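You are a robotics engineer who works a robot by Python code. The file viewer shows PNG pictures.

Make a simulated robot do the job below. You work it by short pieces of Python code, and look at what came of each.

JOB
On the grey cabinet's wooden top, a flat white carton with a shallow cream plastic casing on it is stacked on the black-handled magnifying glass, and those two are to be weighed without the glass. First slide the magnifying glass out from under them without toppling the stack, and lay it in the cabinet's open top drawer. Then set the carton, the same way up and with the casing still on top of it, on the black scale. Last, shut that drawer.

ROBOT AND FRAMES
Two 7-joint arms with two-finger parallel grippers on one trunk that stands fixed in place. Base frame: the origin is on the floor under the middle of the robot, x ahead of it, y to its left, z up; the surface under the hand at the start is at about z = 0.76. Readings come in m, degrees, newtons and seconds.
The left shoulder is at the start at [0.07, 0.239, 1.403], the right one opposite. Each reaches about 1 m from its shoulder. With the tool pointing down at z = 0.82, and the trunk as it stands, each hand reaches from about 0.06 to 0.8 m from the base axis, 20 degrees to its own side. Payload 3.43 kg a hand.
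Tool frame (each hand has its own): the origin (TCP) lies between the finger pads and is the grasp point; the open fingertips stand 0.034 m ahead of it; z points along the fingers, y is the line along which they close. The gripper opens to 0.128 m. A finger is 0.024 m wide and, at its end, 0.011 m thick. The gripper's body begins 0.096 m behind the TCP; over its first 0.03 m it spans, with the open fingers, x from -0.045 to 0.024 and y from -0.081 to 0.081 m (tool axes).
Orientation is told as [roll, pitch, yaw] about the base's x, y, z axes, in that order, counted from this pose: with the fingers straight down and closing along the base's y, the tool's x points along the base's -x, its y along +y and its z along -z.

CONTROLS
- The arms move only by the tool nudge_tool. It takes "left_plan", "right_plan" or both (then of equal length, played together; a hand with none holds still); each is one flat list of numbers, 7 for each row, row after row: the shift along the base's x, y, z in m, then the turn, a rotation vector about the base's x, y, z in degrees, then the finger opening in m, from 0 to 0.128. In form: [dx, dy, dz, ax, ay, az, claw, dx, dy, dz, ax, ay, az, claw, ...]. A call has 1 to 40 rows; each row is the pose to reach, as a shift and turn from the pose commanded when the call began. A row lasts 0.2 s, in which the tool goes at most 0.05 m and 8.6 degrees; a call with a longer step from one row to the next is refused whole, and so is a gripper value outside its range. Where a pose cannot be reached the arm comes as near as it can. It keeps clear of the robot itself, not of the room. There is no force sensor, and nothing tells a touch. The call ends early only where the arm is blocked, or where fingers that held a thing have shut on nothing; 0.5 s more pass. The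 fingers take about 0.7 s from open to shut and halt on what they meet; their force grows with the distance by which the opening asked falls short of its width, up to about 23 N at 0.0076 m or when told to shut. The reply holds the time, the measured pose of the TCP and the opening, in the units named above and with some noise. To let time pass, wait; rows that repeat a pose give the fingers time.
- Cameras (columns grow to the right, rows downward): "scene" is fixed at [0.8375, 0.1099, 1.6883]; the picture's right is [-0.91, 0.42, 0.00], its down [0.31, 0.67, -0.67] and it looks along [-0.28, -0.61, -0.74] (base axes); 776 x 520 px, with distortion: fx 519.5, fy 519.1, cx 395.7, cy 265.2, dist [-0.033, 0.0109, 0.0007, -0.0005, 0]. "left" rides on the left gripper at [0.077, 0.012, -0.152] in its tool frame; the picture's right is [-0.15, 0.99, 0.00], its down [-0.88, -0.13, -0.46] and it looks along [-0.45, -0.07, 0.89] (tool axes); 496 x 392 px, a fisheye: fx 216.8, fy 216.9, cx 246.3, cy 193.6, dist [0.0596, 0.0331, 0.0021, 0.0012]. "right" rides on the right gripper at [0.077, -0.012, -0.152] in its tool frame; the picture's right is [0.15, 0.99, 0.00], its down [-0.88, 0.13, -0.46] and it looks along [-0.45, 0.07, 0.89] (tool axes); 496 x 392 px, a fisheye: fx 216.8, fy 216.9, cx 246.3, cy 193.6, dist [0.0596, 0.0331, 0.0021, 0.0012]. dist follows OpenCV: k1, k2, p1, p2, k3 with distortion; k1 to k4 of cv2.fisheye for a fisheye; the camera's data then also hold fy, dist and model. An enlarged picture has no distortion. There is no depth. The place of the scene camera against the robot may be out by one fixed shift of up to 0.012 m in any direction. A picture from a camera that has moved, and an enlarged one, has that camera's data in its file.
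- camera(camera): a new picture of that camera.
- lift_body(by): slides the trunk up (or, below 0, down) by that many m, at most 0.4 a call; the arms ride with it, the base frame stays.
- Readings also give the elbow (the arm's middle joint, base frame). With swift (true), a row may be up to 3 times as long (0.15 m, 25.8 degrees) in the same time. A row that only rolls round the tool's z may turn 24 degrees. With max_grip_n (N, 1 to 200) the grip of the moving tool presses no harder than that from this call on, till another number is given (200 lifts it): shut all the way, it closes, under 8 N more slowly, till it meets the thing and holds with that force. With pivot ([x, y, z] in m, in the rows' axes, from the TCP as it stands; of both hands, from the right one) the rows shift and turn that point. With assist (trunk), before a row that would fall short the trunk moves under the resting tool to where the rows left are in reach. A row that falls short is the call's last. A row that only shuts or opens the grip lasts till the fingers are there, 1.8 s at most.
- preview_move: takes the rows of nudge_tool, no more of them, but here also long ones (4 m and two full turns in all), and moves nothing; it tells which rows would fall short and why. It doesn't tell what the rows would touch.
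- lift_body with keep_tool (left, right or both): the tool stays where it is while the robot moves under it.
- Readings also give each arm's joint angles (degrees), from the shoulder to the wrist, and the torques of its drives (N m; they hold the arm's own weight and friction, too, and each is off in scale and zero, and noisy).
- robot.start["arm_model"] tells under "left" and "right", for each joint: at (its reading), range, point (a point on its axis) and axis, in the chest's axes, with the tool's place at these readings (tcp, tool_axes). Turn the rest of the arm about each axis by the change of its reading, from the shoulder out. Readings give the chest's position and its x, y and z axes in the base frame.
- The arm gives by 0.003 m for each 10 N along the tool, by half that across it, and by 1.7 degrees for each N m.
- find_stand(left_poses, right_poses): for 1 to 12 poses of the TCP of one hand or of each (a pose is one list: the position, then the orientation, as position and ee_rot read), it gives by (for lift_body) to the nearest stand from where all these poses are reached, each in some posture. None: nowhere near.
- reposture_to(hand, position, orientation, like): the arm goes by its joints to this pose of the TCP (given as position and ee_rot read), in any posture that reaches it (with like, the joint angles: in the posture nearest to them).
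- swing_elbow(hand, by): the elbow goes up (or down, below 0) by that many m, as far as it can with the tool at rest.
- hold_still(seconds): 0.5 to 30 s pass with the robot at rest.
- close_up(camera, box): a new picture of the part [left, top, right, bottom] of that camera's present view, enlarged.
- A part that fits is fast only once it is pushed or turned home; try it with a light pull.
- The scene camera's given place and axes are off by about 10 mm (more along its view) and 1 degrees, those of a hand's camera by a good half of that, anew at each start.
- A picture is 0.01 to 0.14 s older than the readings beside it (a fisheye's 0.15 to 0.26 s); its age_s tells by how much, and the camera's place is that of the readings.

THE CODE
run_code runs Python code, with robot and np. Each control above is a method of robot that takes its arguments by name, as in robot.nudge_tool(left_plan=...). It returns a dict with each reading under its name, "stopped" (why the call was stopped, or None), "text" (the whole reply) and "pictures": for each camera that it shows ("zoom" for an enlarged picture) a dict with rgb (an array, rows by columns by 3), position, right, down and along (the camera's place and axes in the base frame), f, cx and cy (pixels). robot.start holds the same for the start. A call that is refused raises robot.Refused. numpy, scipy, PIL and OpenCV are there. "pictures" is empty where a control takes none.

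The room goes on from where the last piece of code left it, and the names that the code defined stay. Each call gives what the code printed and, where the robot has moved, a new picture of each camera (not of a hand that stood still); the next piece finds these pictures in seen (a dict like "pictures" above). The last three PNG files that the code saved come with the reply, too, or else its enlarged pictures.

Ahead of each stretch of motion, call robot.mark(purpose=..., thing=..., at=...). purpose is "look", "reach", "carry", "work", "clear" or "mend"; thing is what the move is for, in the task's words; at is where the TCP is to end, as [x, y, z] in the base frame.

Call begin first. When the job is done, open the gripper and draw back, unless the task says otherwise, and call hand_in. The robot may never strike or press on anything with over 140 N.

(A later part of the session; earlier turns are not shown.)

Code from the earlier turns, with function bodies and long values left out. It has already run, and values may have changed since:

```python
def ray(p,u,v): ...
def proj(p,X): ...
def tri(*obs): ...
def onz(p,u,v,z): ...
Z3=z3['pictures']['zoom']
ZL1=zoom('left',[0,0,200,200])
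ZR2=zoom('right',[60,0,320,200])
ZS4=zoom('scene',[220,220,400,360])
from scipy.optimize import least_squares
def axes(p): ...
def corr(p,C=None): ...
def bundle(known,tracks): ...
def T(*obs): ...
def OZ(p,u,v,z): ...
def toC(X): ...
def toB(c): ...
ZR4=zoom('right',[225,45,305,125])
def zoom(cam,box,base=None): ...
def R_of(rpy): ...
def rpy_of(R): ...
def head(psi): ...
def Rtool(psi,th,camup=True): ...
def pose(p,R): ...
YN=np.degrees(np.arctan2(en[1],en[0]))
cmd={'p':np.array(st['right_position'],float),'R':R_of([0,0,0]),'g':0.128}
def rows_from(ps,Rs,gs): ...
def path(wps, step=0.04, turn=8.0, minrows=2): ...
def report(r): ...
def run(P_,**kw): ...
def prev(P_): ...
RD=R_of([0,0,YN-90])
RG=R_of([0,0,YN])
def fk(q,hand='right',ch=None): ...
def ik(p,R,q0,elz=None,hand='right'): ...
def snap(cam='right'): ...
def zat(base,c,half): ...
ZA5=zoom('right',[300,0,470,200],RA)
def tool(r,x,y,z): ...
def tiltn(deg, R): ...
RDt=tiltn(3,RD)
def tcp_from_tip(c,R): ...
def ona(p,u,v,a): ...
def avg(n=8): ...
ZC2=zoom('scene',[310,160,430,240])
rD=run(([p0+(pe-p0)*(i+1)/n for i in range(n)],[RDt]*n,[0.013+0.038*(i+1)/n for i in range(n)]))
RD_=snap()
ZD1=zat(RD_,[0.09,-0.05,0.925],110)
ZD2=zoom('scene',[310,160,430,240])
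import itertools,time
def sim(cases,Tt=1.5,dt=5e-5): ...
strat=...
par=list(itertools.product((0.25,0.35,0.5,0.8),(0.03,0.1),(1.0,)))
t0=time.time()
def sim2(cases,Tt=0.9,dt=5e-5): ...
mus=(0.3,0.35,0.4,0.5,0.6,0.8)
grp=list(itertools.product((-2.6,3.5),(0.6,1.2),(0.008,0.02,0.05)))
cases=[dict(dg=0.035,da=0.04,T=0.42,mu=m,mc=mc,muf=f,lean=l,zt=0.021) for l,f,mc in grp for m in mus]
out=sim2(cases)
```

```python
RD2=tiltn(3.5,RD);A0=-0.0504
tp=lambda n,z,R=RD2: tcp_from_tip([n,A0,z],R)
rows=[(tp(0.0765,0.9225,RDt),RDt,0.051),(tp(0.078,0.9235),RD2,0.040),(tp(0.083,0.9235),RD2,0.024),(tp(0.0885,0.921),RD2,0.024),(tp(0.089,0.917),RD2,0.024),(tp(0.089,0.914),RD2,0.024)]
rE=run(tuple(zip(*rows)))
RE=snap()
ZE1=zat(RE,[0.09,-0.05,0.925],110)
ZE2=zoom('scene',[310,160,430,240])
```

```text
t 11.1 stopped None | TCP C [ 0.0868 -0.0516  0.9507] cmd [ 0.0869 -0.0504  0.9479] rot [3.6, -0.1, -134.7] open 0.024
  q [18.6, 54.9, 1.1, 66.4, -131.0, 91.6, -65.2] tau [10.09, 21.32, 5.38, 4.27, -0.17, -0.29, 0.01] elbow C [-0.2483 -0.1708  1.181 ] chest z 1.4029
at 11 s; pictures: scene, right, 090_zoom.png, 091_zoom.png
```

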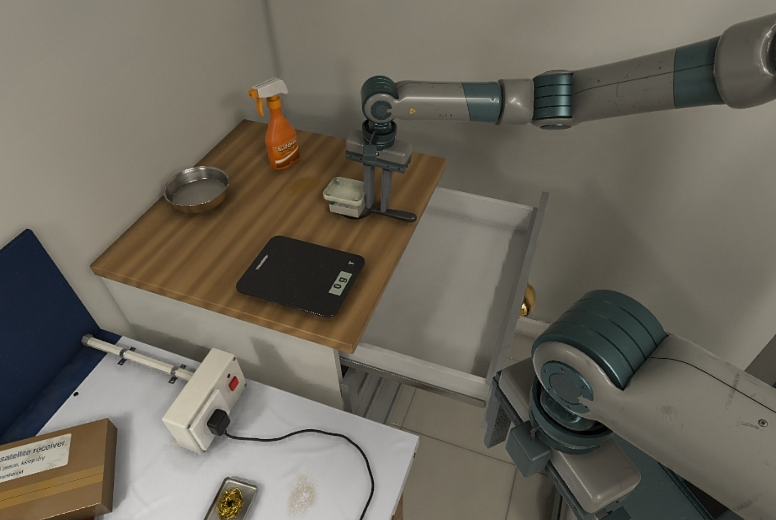

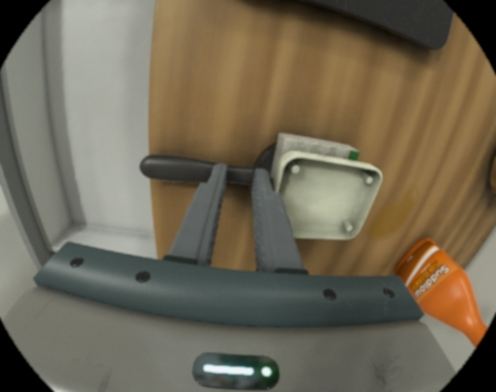

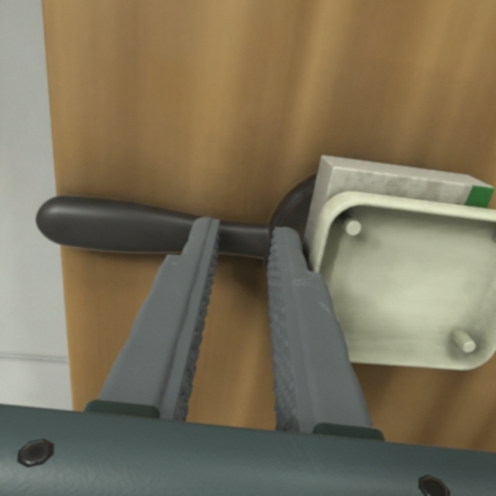

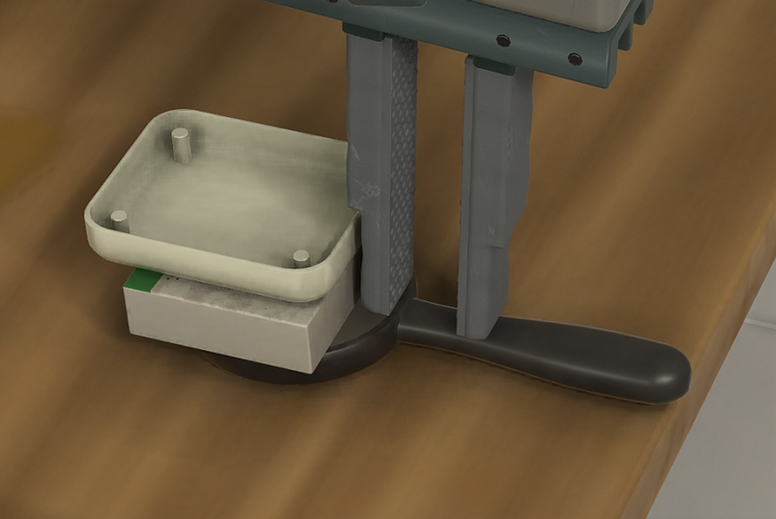

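```python
rows=[(tp(0.083,0.9137),RD2,0.024),(tp(0.076,0.9132),RD2,0.102),(tp(0.072,0.9128),RD2,0.102)]
rF=run(tuple(zip(*rows)))
RF=snap()
ZF1=zat(RF,[0.09,-0.05,0.925],140)
ZF2=zoom('scene',[300,155,450,255])
```

```text
t 12.2 stopped None | TCP C [ 0.07   -0.0507  0.9515] cmd [ 0.0699 -0.0504  0.9467] rot [2.6, 0.0, -134.7] open 0.1011
  q [15.6, 54.6, 3.6, 70.0, -130.7, 93.7, -63.8] tau [8.34, 20.47, 4.4, 3.1, -0.08, -0.02, 0.04] elbow C [-0.2545 -0.1817  1.1737] chest z 1.403
at 12 s; pictures: scene, right, 095_zoom.png, 096_zoom.png
```

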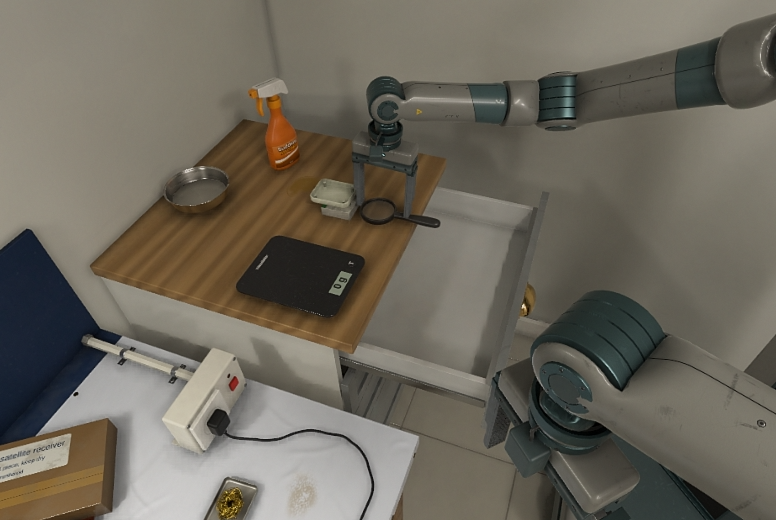

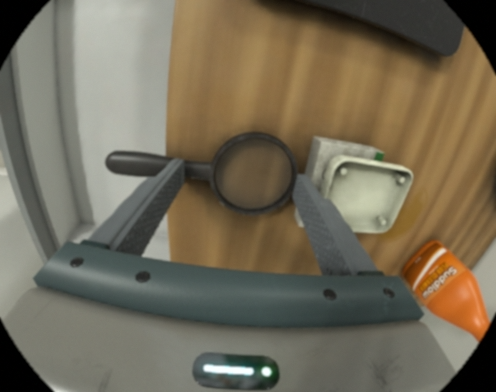

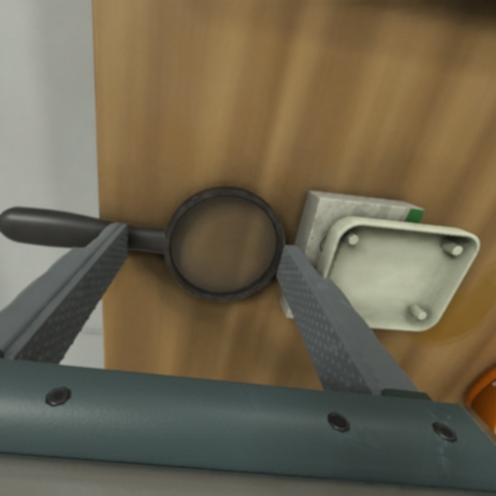

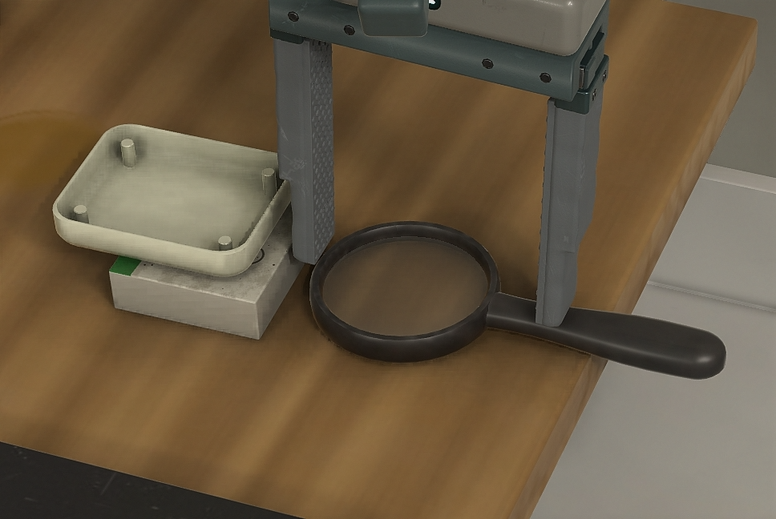

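```python
ZF3=zat(RF,[0.185,-0.05,0.925],65)
ZF4=zoom('scene',[300,172,380,226])
ZF5=zat(RF,[0.03,-0.05,0.91],105)
```

```text
at 12 s; pictures: 098_zoom.png, 099_zoom.png, 100_zoom.png
```

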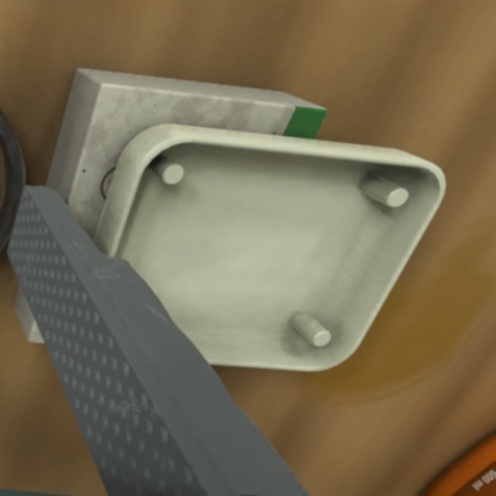

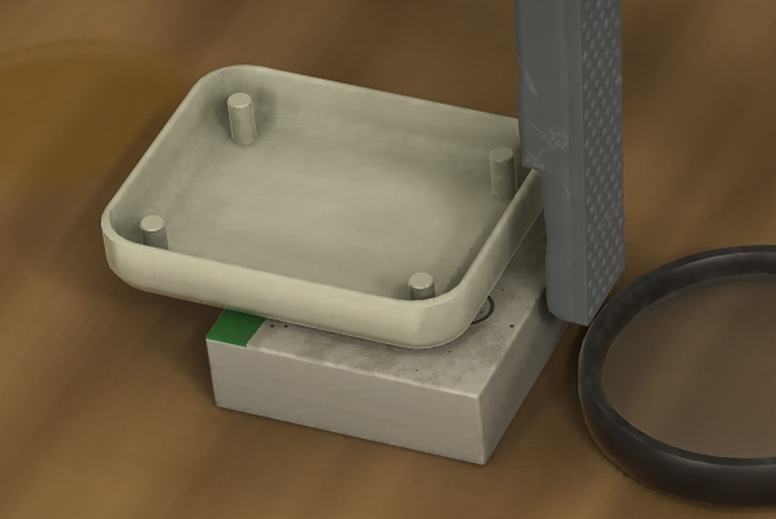

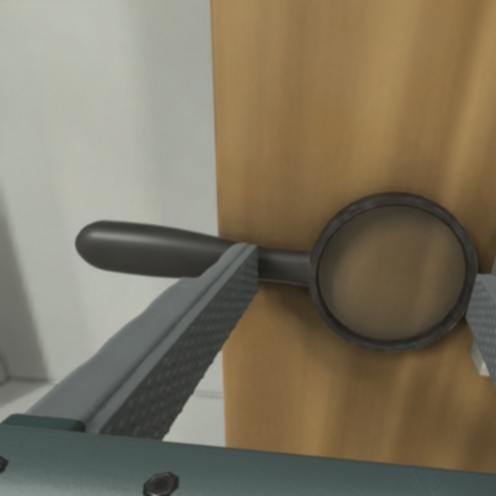

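```python
obs={'NFT':[(ZF3,103,84),(ZF4,479,398)],'NFB':[(ZF3,79,68),(ZF4,483,465)],'NBT':[(ZF3,327,109),(ZF4,206,338)],'NBB':[(ZF3,284,92),(ZF4,216,404)],
'p3':[(ZF3,173,174),(ZF4,421,279)],'p4':[(ZF3,397,197),(ZF4,152,222)],'p1':[(ZF3,321,338),(ZF4,239,100)]}
for k,o in obs.items(): X,r=T(*o);print(k,toC(X),r)
print('FFB',toC(OZ(ZF3,16,305,0.901)),'FFT',toC(OZ(ZF3,29,342,0.922)))
ring=np.array([toC(OZ(ZF5,*uv,0.914)) for uv in [(309,275),(330,222),(395,195),(455,220),(479,270),(455,328),(392,353),(330,325)]])
f=least_squares(lambda x:np.hypot(ring[:,0]-x[0],ring[:,1]-x[1])-x[2],[0.08,-0.05,0.04]);print('ring',f.x)
print('end',toC(OZ(ZF5,76,243,0.909)),'mid',toC(OZ(ZF5,150,249,0.909)),'neck',toC(OZ(ZF5,285,266,0.908)),'edge',toC(OZ(ZF5,218,230,0.9)))
print('scale outline',[toC(OZ(ZS4,*uv,0.918)) for uv in [(280,58),(560,128),(590,160),(495,335),(440,356),(130,263),(117,235),(245,72)]],'T',toC(OZ(ZS4,541,160,0.92)))
```

```text
NFT [ 0.136  -0.0057  0.9214] [0.0005, 0.0005]
NFB [ 0.1364 -0.0055  0.9008] [0.0007, 0.0007]
NBT [ 0.2054 -0.0045  0.9207] [0.0011, 0.0011]
NBB [ 0.2053 -0.0044  0.9006] [0.001, 0.001]
p3 [ 0.1574 -0.0249  0.9359] [0.0011, 0.0011]
p4 [ 0.2275 -0.0243  0.9344] [0.0012, 0.0012]
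p1 [ 0.2289 -0.075   0.9339] [0.0012, 0.0012]
FFB [ 0.1373 -0.0926  0.901 ] FFT [ 0.1369 -0.0941  0.922 ]
ring [ 0.0845 -0.0496  0.041 ]
end [-0.0632 -0.0506  0.909 ] mid [-0.0307 -0.0494  0.909 ] neck [ 0.0311 -0.0506  0.908 ] edge [-0.0023 -0.0393  0.9   ]
scale outline [array([0.2495, 0.1065, 0.918 ]), array([0.073, 0.106, 0.918]), array([0.0477, 0.1235, 0.918 ]), array([0.0463, 0.2537, 0.918 ]), array([0.0668, 0.2752, 0.918 ]), array([0.2473, 0.2732, 0.918 ]), array([0.2645, 0.2582, 0.918 ]), array([0.2629, 0.1238, 0.918 ])] T [0.0723 0.1341 0.92  ]
at 12 s; pictures: none, as the robot has not moved
```

```python
RK=Rtool(0,70,False)
g_tip=[0.027,-0.0503,0.9030]
w=[(tp(0.072,0.926),RD2,0.102),(tcp_from_tip([0.048,-0.0503,0.945],R_of([0,0,YN-55])),R_of([0,0,YN-55]),0.06),(tcp_from_tip([0.027,-0.0503,0.928],RG),RG,0.045),(tcp_from_tip(g_tip,RG),RG,0.045)]
def chain(*segs):
    keep=dict(cmd);out=[[],[],[]]
    for wps,kw in segs:
        a,b,c=path(wps,**kw);out[0]+=list(a);out[1]+=list(b);out[2]+=list(c);cmd.update(p=a[-1],R=b[-1],g=c[-1])
    cmd.update(keep);return out
later=[(tcp_from_tip(c,R),R,0.045) for c,R in [([-0.13,-0.05,0.94],RG),([-0.13,-0.05,0.765],RG),([-0.12,-0.05,0.96],RG),([0.17,-0.05,0.96],RK),([0.175,-0.05,0.908],RK),([0.17,0.19,0.96],RK),([0.165,0.19,0.925],RK)]]
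prev(tuple(zip(*(w+later))))
keep=dict(cmd)
first=w[0];cmd.update(p=first[0]);mid=path(w[1:3],step=0.02);cmd.update(keep)
rows=[first]+list(zip(*mid))+[(tcp_from_tip([0.027,-0.0503,z],RG),RG,0.045) for z in (0.917,0.908,0.9030)]
for p_,R_,g_ in rows: print(toC(p_+0.034*R_[:,2]),rpy_of(R_).round(1),round(g_,3))
```

```text
11 every row is in reach
[ 0.072  -0.0504  0.926 ] [   3.5    0.  -134.8] 0.102
[ 0.0692 -0.0503  0.929 ] [   3.    -0.1 -131.3] 0.097
[ 0.0643 -0.0503  0.934 ] [   2.2   -0.2 -125.1] 0.087
[ 0.0586 -0.0503  0.9394] [   1.2   -0.2 -117.3] 0.076
[ 0.0534 -0.0503  0.9431] [   0.5   -0.2 -109.5] 0.067
[ 0.0489 -0.0503  0.9449] [   0.    -0.  -101.7] 0.061
[ 0.0451 -0.0503  0.9449] [ -0.1   0.1 -93.9] 0.057
[ 0.0414 -0.0503  0.9445] [ -0.2   0.3 -86. ] 0.054
[ 0.0379 -0.0503  0.9434] [ -0.2   0.4 -78.2] 0.051
[ 0.0347 -0.0503  0.9416] [ -0.2   0.4 -70.4] 0.049
[ 0.0319 -0.0503  0.9389] [ -0.2   0.4 -62.5] 0.047
[ 0.0294 -0.0503  0.9349] [ -0.1   0.3 -54.7] 0.046
[ 0.0278 -0.0503  0.9308] [ -0.    0.1 -48.4] 0.045
[ 0.027  -0.0503  0.928 ] [  0.    0.  -44.8] 0.045
[ 0.027  -0.0503  0.917 ] [  0.    0.  -44.8] 0.045
[ 0.027  -0.0503  0.908 ] [  0.    0.  -44.8] 0.045
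[ 0.027  -0.0503  0.903 ] [  0.    0.  -44.8] 0.045
at 12 s; pictures: scene
```

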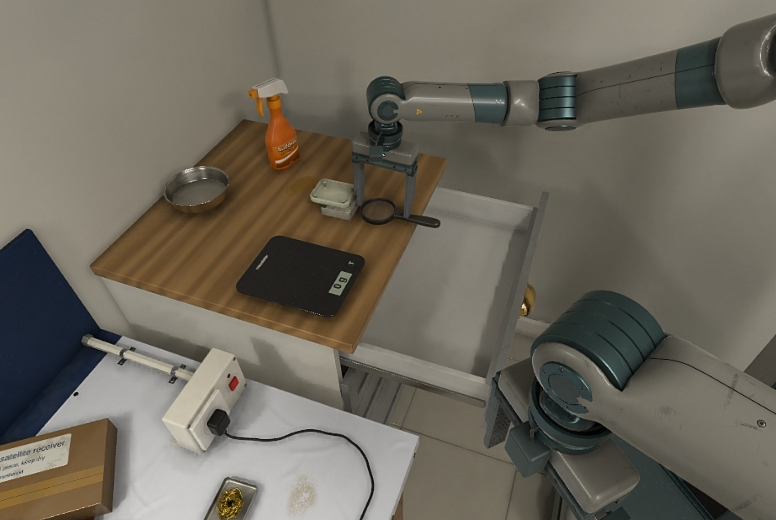

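```python
rows[1]=(rows[1][0],rows[1][1],0.102);rows[2]=(rows[2][0],rows[2][1],0.092)
robot.mark(purpose='reach',thing='black-handled magnifying glass',at=[float(v) for v in rows[-1][0]])
rG=run(tuple(zip(*rows)))
RG_=snap()
ZG1=zat(RG_,[0.035,-0.05,0.91],70)
ZG2=zoom('scene',[300,155,450,255])
```

```text
t 16.0 stopped None | TCP C [ 0.0261 -0.0515  0.9369] cmd [ 0.027  -0.0503  0.937 ] rot [-0.1, 0.1, -45.0] open 0.0454
  q [7.9, 63.5, -7.1, 77.9, -116.1, 86.0, -142.9] tau [9.76, 25.19, 8.37, 3.08, -0.13, -0.14, 0.07] elbow C [-0.2603 -0.2292  1.2165] chest z 1.4022
at 16 s; pictures: scene, right, 105_zoom.png, 106_zoom.png
```

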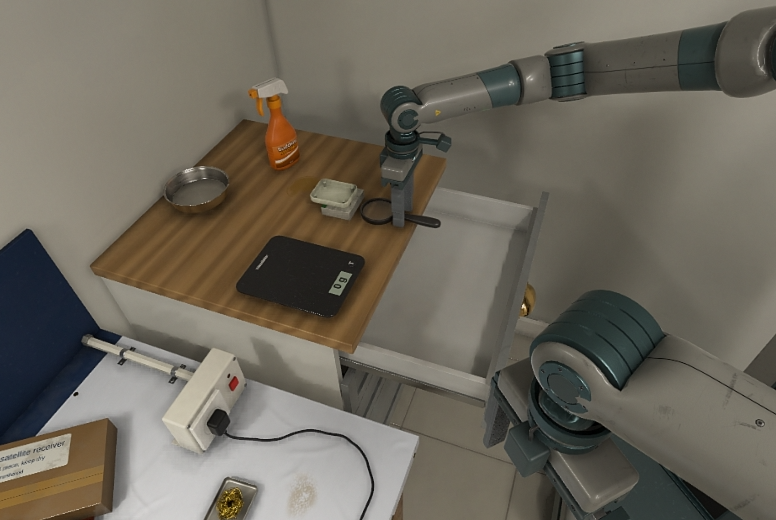

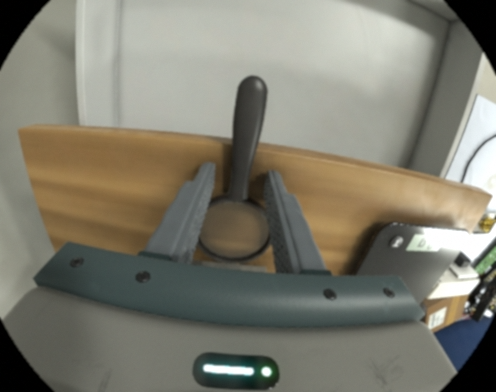

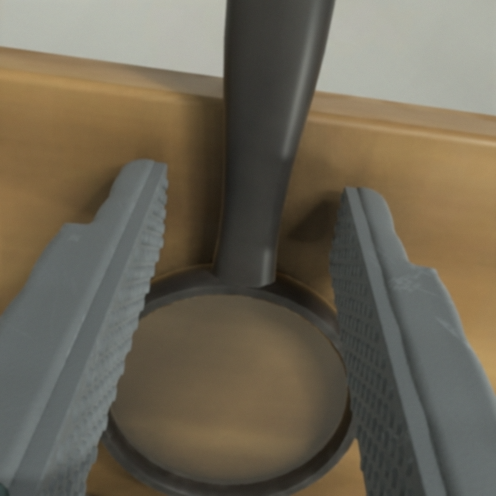

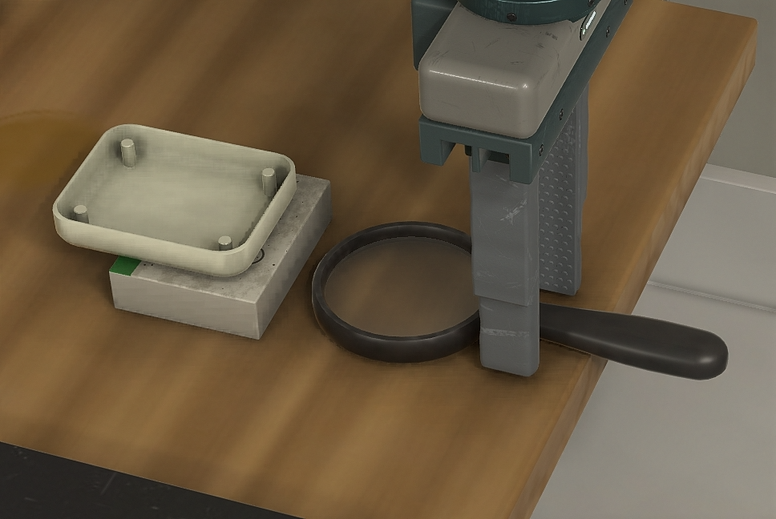

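```python
ZG3=zoom('right',[50,10,170,130],RG_)
ZG4=zoom('right',[370,5,490,175],RG_)
ZG5=zoom('scene',[420,180,560,275])
```

```text
at 16 s; pictures: 108_zoom.png, 109_zoom.png, 110_zoom.png
```

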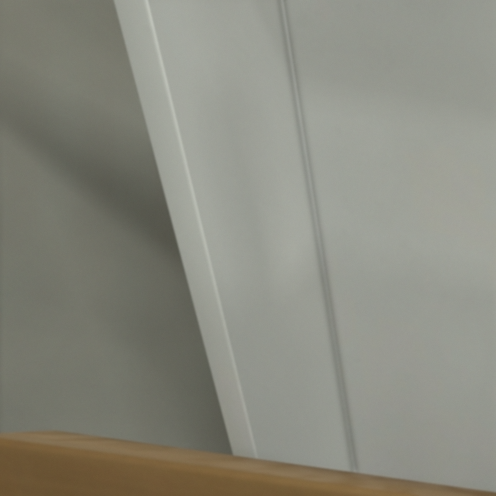

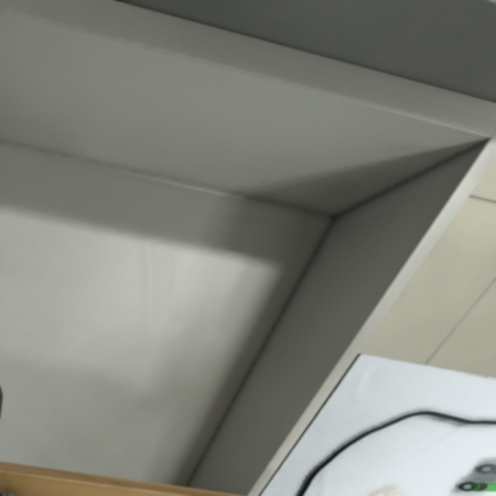

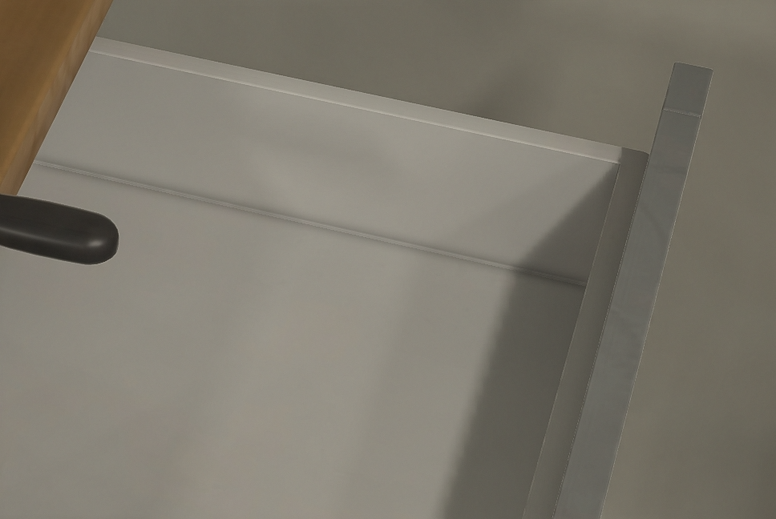

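```python
for z in (0.755,0.76,0.765,0.77):
    print(z,'scene',toC(OZ(ZG5,40,162,z))[:2],toC(OZ(ZG5,330,229,z))[:2],toC(OZ(ZG5,580,285,z))[:2],'hand',toC(OZ(ZG3,353,468,z))[:2],toC(OZ(ZG3,284,10,z))[:2],'near',toC(OZ(ZG4,333,217,z))[:2],toC(OZ(ZG4,187,484,z))[:2],'front',toC(OZ(ZG4,5,143,z))[:2])
print(toC(T((ZG4,333,217),(ZA5,198,177))[0]))
print('front panel',toC(T((ZG5,674,63),(ZR2,230,65))[0]),toC(T((ZG5,713,70),(ZR2,238,52))[0]))
print('pull',[toC(T(*o)[0]) for o in ([(ZR4,153,186),(ZL1,148,195)],[(ZR4,267,361),(ZL1,228,251),(Z3,467,285)],[(ZR4,250,245),(ZL1,195,207),(Z3,493,255)])])
```

```text
0.755 scene [ 0.0334 -0.2664] [-0.1162 -0.2645] [-0.2387 -0.2642] hand [ 0.0213 -0.2609] [-0.1862 -0.2591] near [-0.2435  0.2534] [0.02   0.2549] front [-0.2441 -0.059 ]
0.76 scene [ 0.0317 -0.2607] [-0.117  -0.2588] [-0.2388 -0.2585] hand [ 0.0202 -0.2578] [-0.1841 -0.256 ] near [-0.2404  0.2486] [0.0189 0.2502] front [-0.2411 -0.059 ]
0.765 scene [ 0.0301 -0.255 ] [-0.1179 -0.2531] [-0.239  -0.2528] hand [ 0.0192 -0.2547] [-0.182  -0.2529] near [-0.2375  0.244 ] [0.0179 0.2454] front [-0.2382 -0.059 ]
0.77 scene [ 0.0284 -0.2492] [-0.1186 -0.2473] [-0.2392 -0.247 ] hand [ 0.0181 -0.2515] [-0.1799 -0.2498] near [-0.2345  0.2393] [0.0168 0.2407] front [-0.2352 -0.0589]
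[-0.2449  0.2554  0.7528]
front panel [-0.2568 -0.298   0.8685] [-0.273  -0.2997  0.8675]
pull [array([-0.2772, -0.0457,  0.8008]), array([-0.2771,  0.0438,  0.7824]), array([-0.3007, -0.0028,  0.7941])]
at 16 s; pictures: none, as the robot has not moved
```

```python
r=run(([cmd['p']],[cmd['R']],[0.0]))
assert 0.011<r['right_opening']<0.022
tg=lambda c: tcp_from_tip(c,RG)
robot.mark(purpose='carry',thing='black-handled magnifying glass',at=[float(v) for v in tg([-0.125,-0.05,0.7655])])
Pth=path([(tg([0.018,-0.0503,0.925]),RG,0),(tg([-0.06,-0.05,0.938]),RG,0),(tg([-0.118,-0.05,0.915]),RG,0),(tg([-0.125,-0.05,0.86]),RG,0),(tg([-0.125,-0.05,0.778]),RG,0)],step=0.032)
rows=list(zip(*Pth))+[(tg([-0.125,-0.05,z]),RG,0) for z in (0.770,0.7655)]
rH=run(tuple(zip(*rows)))
RH=snap()
ZH1=zat(RH,[-0.135,-0.05,0.77],110)
ZH2=zoom('scene',[400,225,520,305])
```

```text
t 16.6 stopped None | TCP C [ 0.0261 -0.0519  0.9365] cmd [ 0.027  -0.0503  0.937 ] rot [-0.1, 0.1, -44.9] open 0.017
  q [7.9, 63.5, -7.1, 77.8, -116.1, 86.0, -143.0] tau [8.82, 25.48, 8.2, 3.39, -0.11, -0.13, 0.04] elbow C [-0.2603 -0.2292  1.2165] chest z 1.4022
t 19.8 stopped None | TCP C [-0.1255 -0.0494  0.8003] cmd [-0.125  -0.05    0.7995] rot [-0.2, 0.3, -44.9] open 0.0171
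  q [-16.1, 54.4, -2.7, 93.2, -126.9, 73.6, -130.8] tau [5.82, 21.02, 7.72, 4.72, -0.11, -0.16, 0.03] elbow C [-0.3566 -0.2743  1.1523] chest z 1.4026
at 20 s; pictures: scene, right, 114_zoom.png, 115_zoom.png
```

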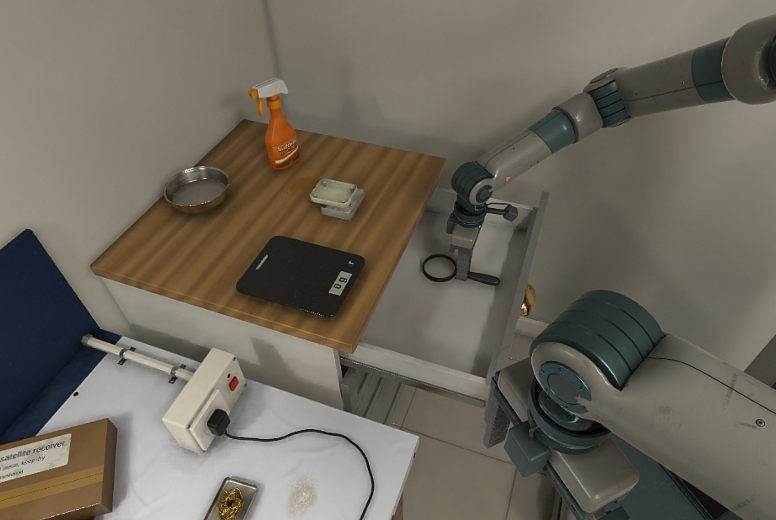

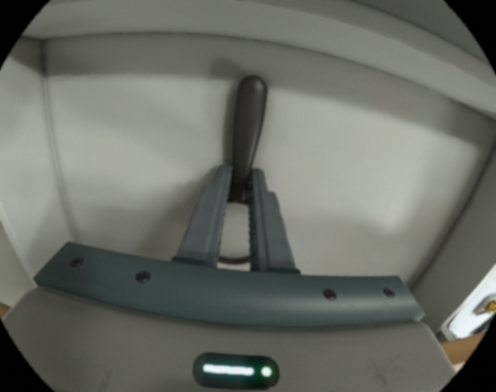

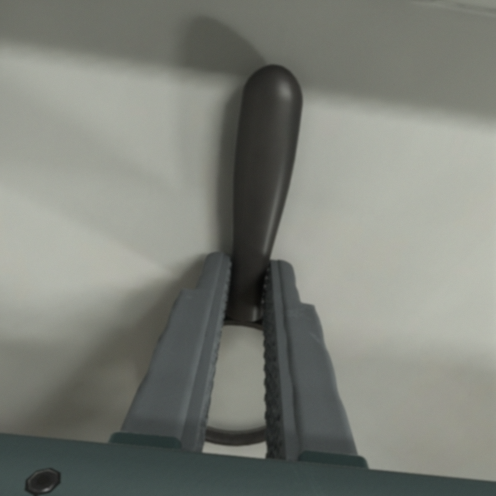

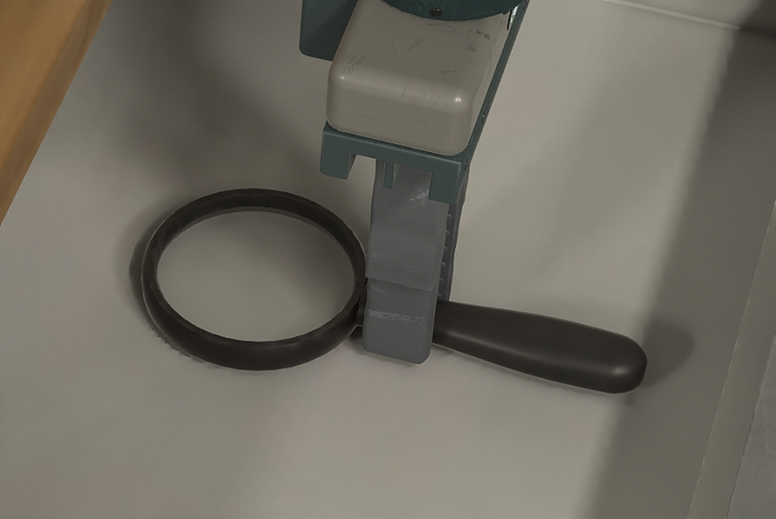

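```python
tk=lambda c: tcp_from_tip(c,RK)
Rm=Rtool(0,80,False)
keep=dict(cmd);cmd['g']=0.05
Pth=path([(tg([-0.122,-0.05,0.87]),RG,0.07),(tcp_from_tip([-0.075,-0.05,0.945],Rtool(0,87,False)),Rtool(0,87,False),0.10),(tcp_from_tip([0.05,-0.05,0.965],Rm),Rm,0.124),(tk([0.155,-0.049,0.952]),RK,0.124),(tk([0.177,-0.049,0.92]),RK,0.124)],step=0.038)
rows=list(zip(*Pth))+[(tk([0.181,-0.049,0.9082]),RK,0.124)]
cmd.update(keep);prev(tuple(zip(*rows)))
robot.mark(purpose='clear',thing='black-handled magnifying glass',at=[float(v) for v in cmd['p']])
r=run(([cmd['p']],[cmd['R']],[0.05]))
robot.mark(purpose='reach',thing='flat white carton',at=[float(v) for v in rows[-1][0]])
rI=run(tuple(zip(*rows)))
RI=snap()
ZI1=zat(RI,[0.18,-0.05,0.92],95)
ZI2=zoom('scene',[280,150,420,245])
ZI3=zoom('scene',[400,225,520,305])
```

```text
15 every row is in reach
t 20.5 stopped None | TCP C [-0.1256 -0.0502  0.8009] cmd [-0.125  -0.05    0.7995] rot [-0.2, 0.4, -44.9] open 0.05
  q [-16.0, 54.4, -2.7, 93.1, -126.8, 73.7, -130.9] tau [4.95, 21.46, 7.56, 5.02, -0.14, -0.13, 0.1] elbow C [-0.3566 -0.2743  1.1523] chest z 1.4027
t 24.2 stopped None | TCP C [ 0.1685 -0.0481  0.941 ] cmd [ 0.1694 -0.049   0.9401] rot [-0.1, -20.0, -44.9] open 0.1232
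  q [24.0, 57.8, -12.6, 59.0, -131.5, 68.7, -152.8] tau [12.18, 23.64, 6.88, 4.54, -0.18, -0.4, 0.04] elbow C [-0.2297 -0.1677  1.2006] chest z 1.4047
at 24 s; pictures: scene, right, 121_zoom.png, 122_zoom.png, 123_zoom.png
```

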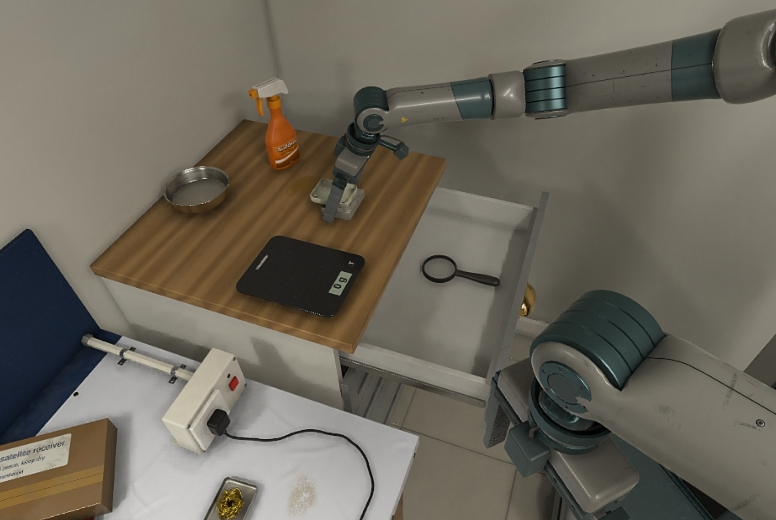

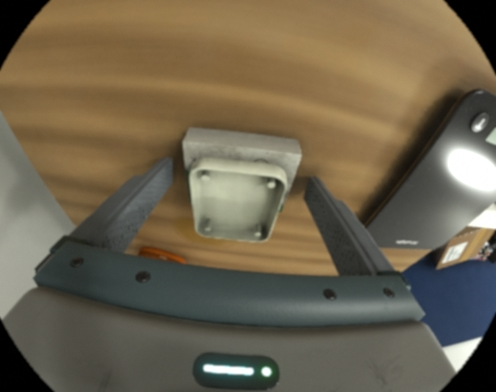

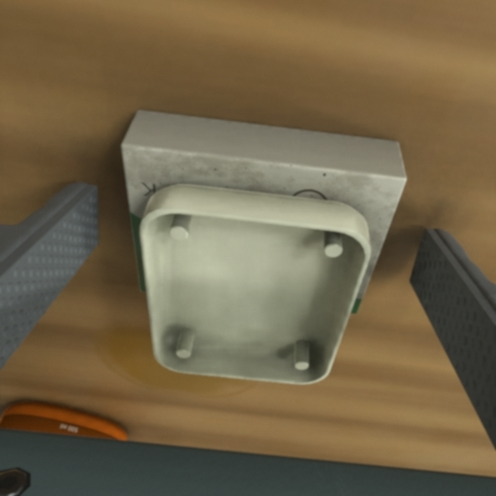

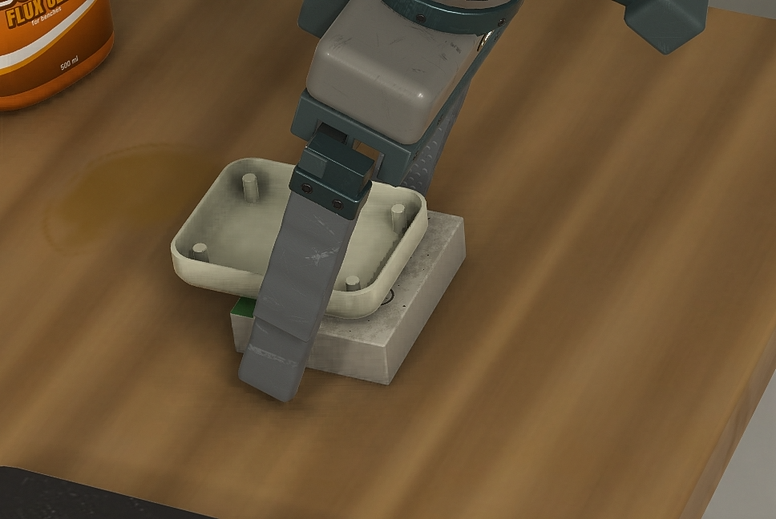

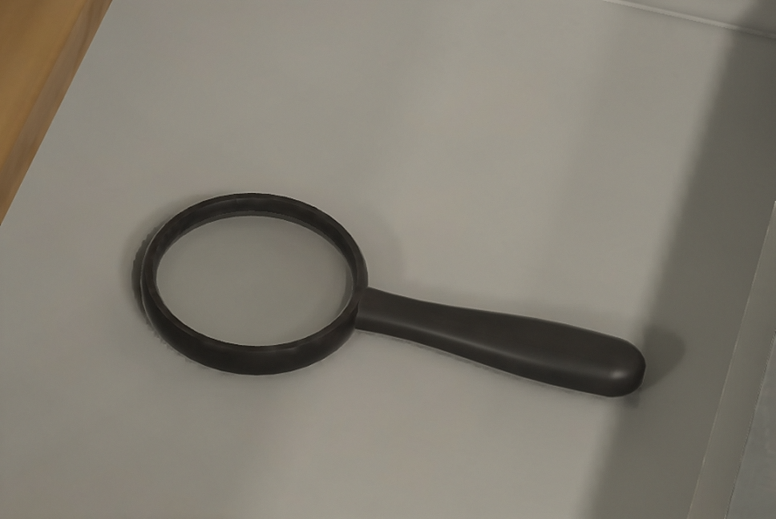

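```python
r=run(([cmd['p']],[cmd['R']],[0.07]),max_grip_n=10)
assert 0.083<r['right_opening']<0.094
robot.mark(purpose='carry',thing='flat white carton with the casing on it',at=[float(v) for v in tk([0.170,0.19,0.925])])
Pth=path([(tk([0.180,-0.045,0.936]),RK,0.07),(tk([0.178,0.01,0.957]),RK,0.07),(tk([0.173,0.13,0.957]),RK,0.07),(tk([0.170,0.182,0.944]),RK,0.07),(tk([0.170,0.19,0.934]),RK,0.07)],step=0.022)
rows=list(zip(*Pth))+[(tk([0.170,0.19,z]),RK,0.07) for z in (0.9285,0.925)]
prev(tuple(zip(*rows)))
rJ=run(tuple(zip(*rows)))
RJ=snap()
ZJ1=zat(RJ,[0.13,0.19,0.93],110)
ZJ2=zoom('scene',[225,215,385,325])
```

```text
t 26.5 stopped None | TCP C [ 0.169  -0.0484  0.9415] cmd [ 0.1694 -0.049   0.9401] rot [0.0, -19.6, -44.7] open 0.0888
  q [24.5, 57.8, -12.9, 58.5, -131.2, 68.9, -153.3] tau [12.29, 23.64, 6.94, 4.4, -0.27, -0.48, 0.05] elbow C [-0.2297 -0.1655  1.2036] chest z 1.4047
17 every row is in reach
t 30.2 stopped None | TCP C [0.159  0.1892 0.9587] cmd [0.1584 0.19   0.9569] rot [0.0, -20.1, -44.9] open 0.0888
  q [45.6, 41.8, -29.0, 56.0, -144.4, 76.9, -138.0] tau [15.72, 11.16, 4.78, 4.69, 0.05, -0.14, 0.18] elbow C [-0.1986 -0.0149  1.1909] chest z 1.4034
at 30 s; pictures: scene, right, 129_zoom.png, 130_zoom.png
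```

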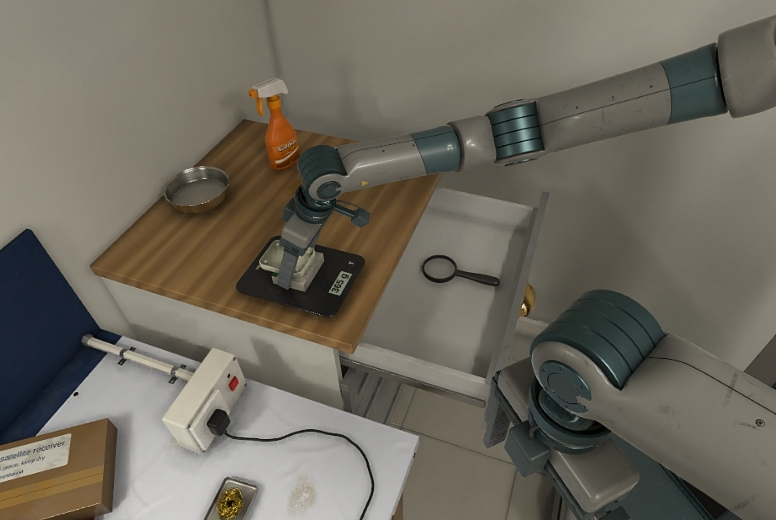

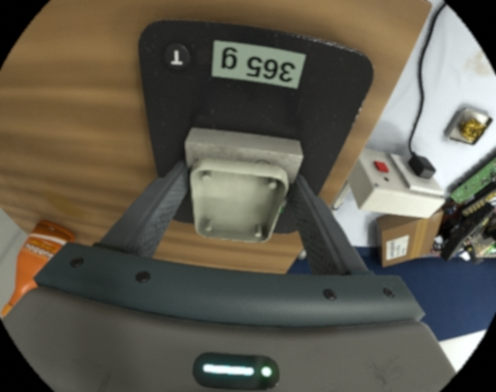

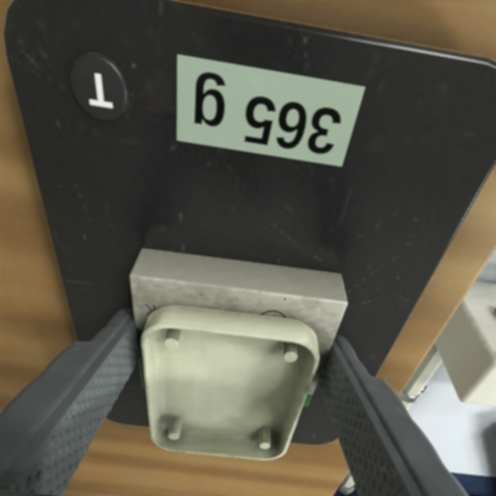

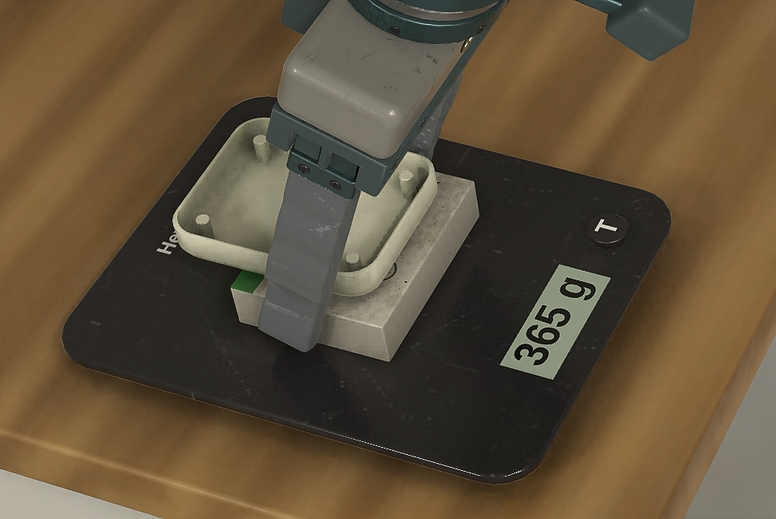

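```python
LJ=snap('left')
ZJ3=zoom('scene',[310,330,400,400])
ZJ4=zoom('left',[65,150,125,210],LJ)
ZJ5=zoom('scene',[455,350,545,450])
```

```text
at 30 s; pictures: 133_zoom.png, 134_zoom.png, 135_zoom.png
```

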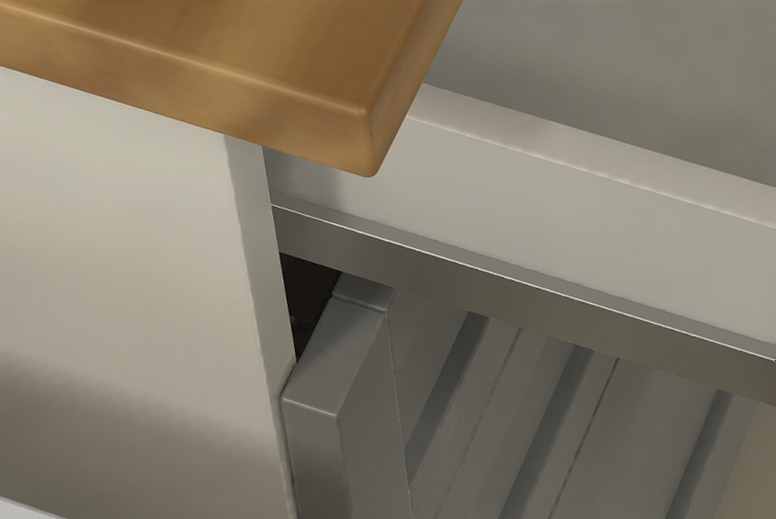

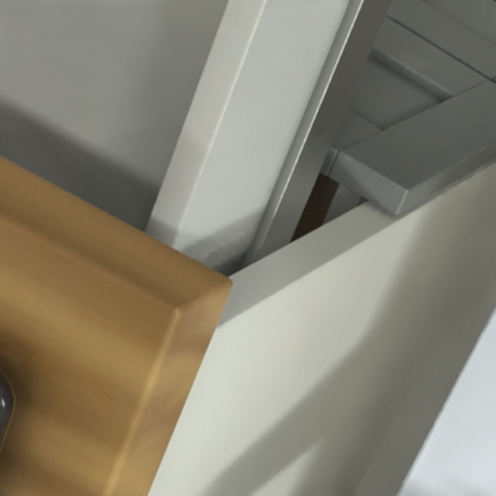

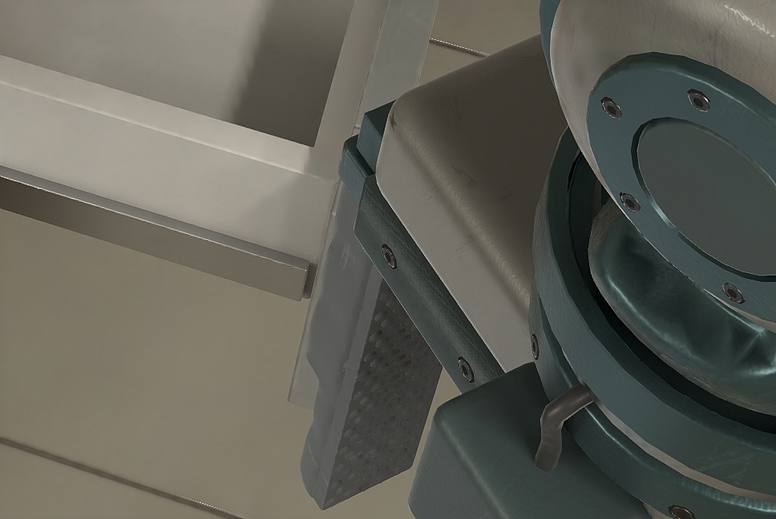

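```python
for o in ([(ZJ3,338,415),(ZJ4,408,190)],[(ZJ3,283,400),(ZJ4,396,214)],[(ZJ3,388,311),(ZJ4,340,150)],[(ZJ3,368,112),(ZJ4,178,311)],[(ZJ3,373,177),(ZJ4,233,281)]):
    X,r=T(*o);print(toC(X),r)
RP=Rtool(0,50,False);AP=0.06
tq=lambda c,th: (tcp_from_tip(c,Rtool(0,th,False)),Rtool(0,th,False))
keep=dict(cmd);cmd['g']=0.124
Pret=path([(*tq([0.145,0.19,0.985],70),0.124),(*tq([0.03,0.17,1.0],67),0.10),(*tq([-0.24,0.08,0.94],55),0.04),(*tq([-0.305,AP,0.89],50),0.03),(*tq([-0.305,AP,0.843],50),0.03)],step=0.04)
cmd.update(keep)
push=[(*tq([n,AP,0.843],50),0.03) for n in np.linspace(-0.28,0.0,8)]
prev(tuple(zip(*(list(zip(*Pret))+push))))
for p_,R_,g_ in zip(*Pret): print(toC(p_+0.034*R_[:,2]),round(g_,3))
print(ik(*tq([-0.305,AP,0.843],50),[0,50,-10,110,-130,70,-130],1.15))
```

```text
[0.0242 0.2968 0.727 ] [0.001, 0.001]
[0.0412 0.2967 0.7263] [0.0005, 0.0005]
[0.0241 0.2612 0.727 ] [0.0012, 0.0012]
[-0.0037  0.3093  0.9032] [0.0008, 0.0008]
[-0.0027  0.3088  0.8742] [0.0007, 0.0007]
25 right hand would fall short: row 13, 14, 15, 16, 17, 18, 19, 20, 21, 22, 23, 24, 25 (row 13: joint 3, 4, 5 at its end (1 is at the shoulder); short by 0.016 m and 1.0 degrees; another posture of the arm reaches the last pose; with assist the robot looks for a place from which the rows are in reach)
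[0.1656 0.1906 0.9466] 0.124
[0.1527 0.1904 0.9778] 0.124
[0.1281 0.1884 0.9902] 0.122
[0.0887 0.1822 0.9964] 0.114
[0.0452 0.1736 0.9996] 0.103
[0.0071 0.164  0.9996] 0.095
[-0.0304  0.1529  0.9967] 0.086
[-0.0679  0.1406  0.9912] 0.078
[-0.1051  0.1276  0.9835] 0.069
[-0.1416  0.1144  0.9741] 0.06
[-0.1772  0.1015  0.9631] 0.052
[-0.2115  0.0894  0.9511] 0.045
[-0.2443  0.0786  0.9382] 0.039
[-0.2824  0.0669  0.919 ] 0.033
[-0.3049  0.06    0.892 ] 0.03
[-0.305   0.06    0.8628] 0.03
[-0.305  0.06   0.843] 0.03
(array([  62.6,   36.3, -147. ,  133. , -164. ,  106.6,   -5.7]), np.float64(0.0139), array([-0.1899,  0.0449,  1.2149]))
at 30 s; pictures: scene
```

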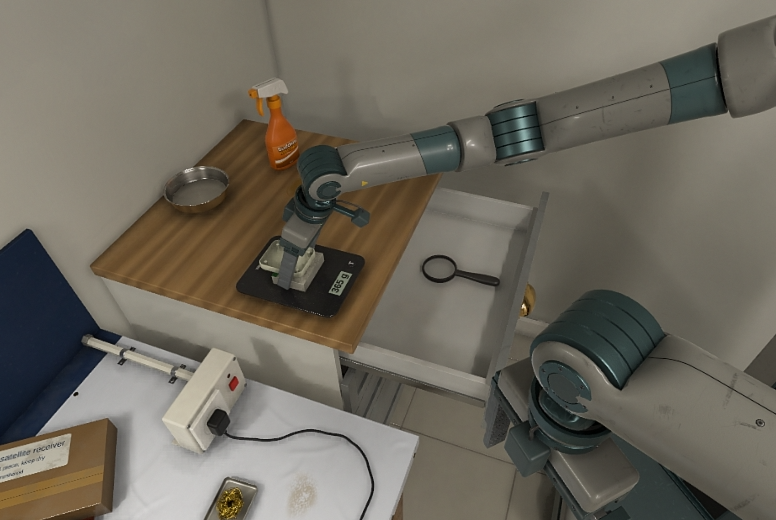

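```python
def tc(c,th):
    R=Rtool(0,th,False);return toB(c)-0.034*R[:,2]+0.012*R[:,0],R
def plan(AP,th0):
    keep=dict(cmd);cmd['g']=0.124
    A=path([(*tq([0.145,0.19,0.985],70),0.124),(*tq([0.03,0.175,0.995],70+(th0-70)*0.3),0.10),(*tc([-0.235,AP+0.015,0.922],th0),0.04),(*tc([-0.295,AP,0.888],th0),0.02),(*tc([-0.295,AP,0.85],th0),0.02)],step=0.04)
    cmd.update(p=A[0][-1],R=A[1][-1],g=0.02)
    B=path([(*tc([-0.265,AP,0.844],th0-2),0.02),(*tc([-0.13,AP,0.843],(th0+32)/2),0.02),(*tc([0.010,AP,0.843],32),0.02)],step=0.022)
    cmd.update(keep);return list(zip(*A)),list(zip(*B))
for AP,th0 in [(0.08,70),(0.08,80),(0.08,88),(-0.08,70),(-0.08,82),(0.15,80)]:
    A,B=plan(AP,th0);print(AP,th0,len(A),len(B),end=' ');prev(tuple(zip(*(A+B)[:40])))
```

```text
0.08 70 16 14 30 right hand would fall short: row 20, 21, 22, 23, 24, 25, 26, 27, 28, 29, 30 (row 20: joint 5 at its end (1 is at the shoulder); short by 0.011 m and 2.0 degrees; another posture of the arm reaches the last pose; with assist the robot looks for a place from which the rows are in reach)
0.08 80 16 14 30 right hand would fall short: row 23, 24, 25, 26, 27, 28, 29, 30 (row 23: joint 5 at its end (1 is at the shoulder); short by 0.011 m and 3.0 degrees; another posture of the arm reaches the last pose; with assist the robot looks for a place from which the rows are in reach)
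0.08 88 16 13 29 right hand would fall short: row 23, 24, 25, 26, 27, 28, 29 (row 23: joint 5 at its end (1 is at the shoulder); short by 0.008 m and 2.0 degrees; another posture of the arm reaches the last pose; with assist the robot looks for a place from which the rows are in reach)
-0.08 70 18 14 32 right hand would fall short: row 15, 16, 17, 18, 19, 20, 21, 22, 23, 24, 25, 26, 27, 28, 29, 30, 31, 32 (row 15: joint 3, 5 at its end (1 is at the shoulder); short by 0.007 m and 0.0 degrees; another posture of the arm reaches the last pose; with assist the robot looks for a place from which the rows are in reach)
-0.08 82 18 14 32 right hand would fall short: row 25, 26, 27, 28, 29, 30, 31, 32 (row 25: joint 5 at its end (1 is at the shoulder); short by 0.009 m and 2.0 degrees; another posture of the arm reaches the last pose; with assist the robot looks for a place from which the rows are in reach)
0.15 80 16 14 30 right hand would fall short: row 27, 28, 29, 30 (row 27: joint 3, 5 at its end (1 is at the shoulder); short by 0.012 m and 3.0 degrees; another posture of the arm reaches the last pose; with assist the robot looks for a place from which the rows are in reach)
at 30 s; pictures: scene
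```

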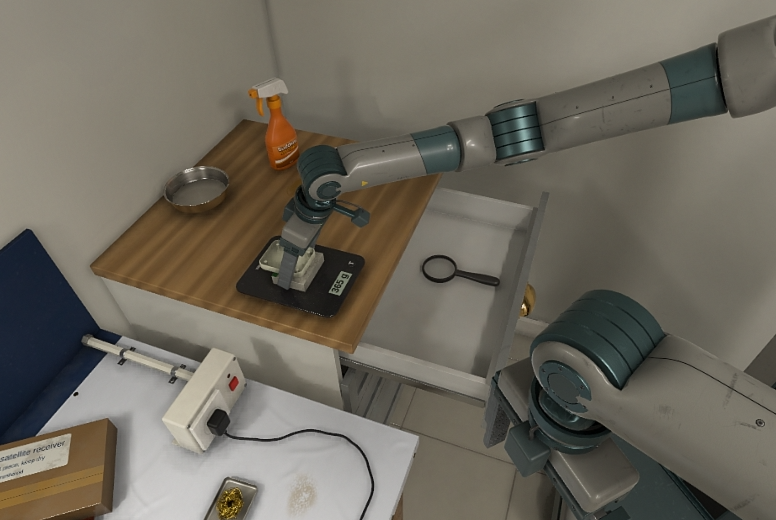

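```python
def tc(c,th,psi=0):
    R=Rtool(psi,th,False);return toB(c)-0.034*R[:,2]+0.012*R[:,0],R
def plan(AP,th0,th1,z,psi=0):
    keep=dict(cmd);cmd['g']=0.124
    A=path([(*tq([0.145,0.19,0.985],70),0.124),(*tq([0.03,0.175,0.995],70+(th0-70)*0.3),0.10),(*tc([-0.235,AP+0.015,0.922],th0,psi),0.04),(*tc([-0.295,AP,0.885],th0,psi),0.02),(*tc([-0.295,AP,z+0.008],th0,psi),0.02)],step=0.04)
    cmd.update(p=A[0][-1],R=A[1][-1],g=0.02)
    B=path([(*tc([-0.262,AP,z],th0,psi),0.02),(*tc([-0.13,AP,z],th0*0.6+th1*0.4,psi),0.02),(*tc([0.032,AP,z],th1,psi),0.02)],step=0.024)
    cmd.update(keep);return list(zip(*A)),list(zip(*B))
for a in [(0.09,80,52,0.80,0),(0.09,75,55,0.80,0),(-0.09,80,52,0.80,0),(0.14,80,52,0.80,0),(0.09,80,50,0.80,-15),(-0.09,80,50,0.80,-15),(0.09,80,50,0.80,15),(0.14,80,40,0.84,0),(0.08,80,35,0.84,-20)]:
    A,B=plan(*a);r=robot.preview_move(right_plan=rows_from(*zip(*(A+B)[:40])));print(a,len(A),len(B),r['text'][:170])
```

```text
(0.09, 80, 52, 0.8, 0) 17 14 every row is in reach
(0.09, 75, 55, 0.8, 0) 17 14 every row is in reach
(-0.09, 80, 52, 0.8, 0) 19 14 every row is in reach
(0.14, 80, 52, 0.8, 0) 17 14 every row is in reach
(0.09, 80, 50, 0.8, -15) 17 14 every row is in reach
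(-0.09, 80, 50, 0.8, -15) 19 14 right hand would fall short: row 32, 33 (row 32: joint 5 at its end (1 is at the shoulder); short by 0.009 m and 2.0 degrees; another posture of the arm reaches the last 
(0.09, 80, 50, 0.8, 15) 17 14 right hand would fall short: row 29, 30, 31 (row 29: joint 5 at its end (1 is at the shoulder); short by 0.014 m and 2.0 degrees; another posture of the arm reaches the l
(0.14, 80, 40, 0.84, 0) 16 14 right hand would fall short: row 29, 30 (row 29: joint 3, 5 at its end (1 is at the shoulder); short by 0.01 m and 2.0 degrees; another posture of the arm reaches the las
(0.08, 80, 35, 0.84, -20) 16 14 every row is in reach
at 30 s; pictures: scene
```

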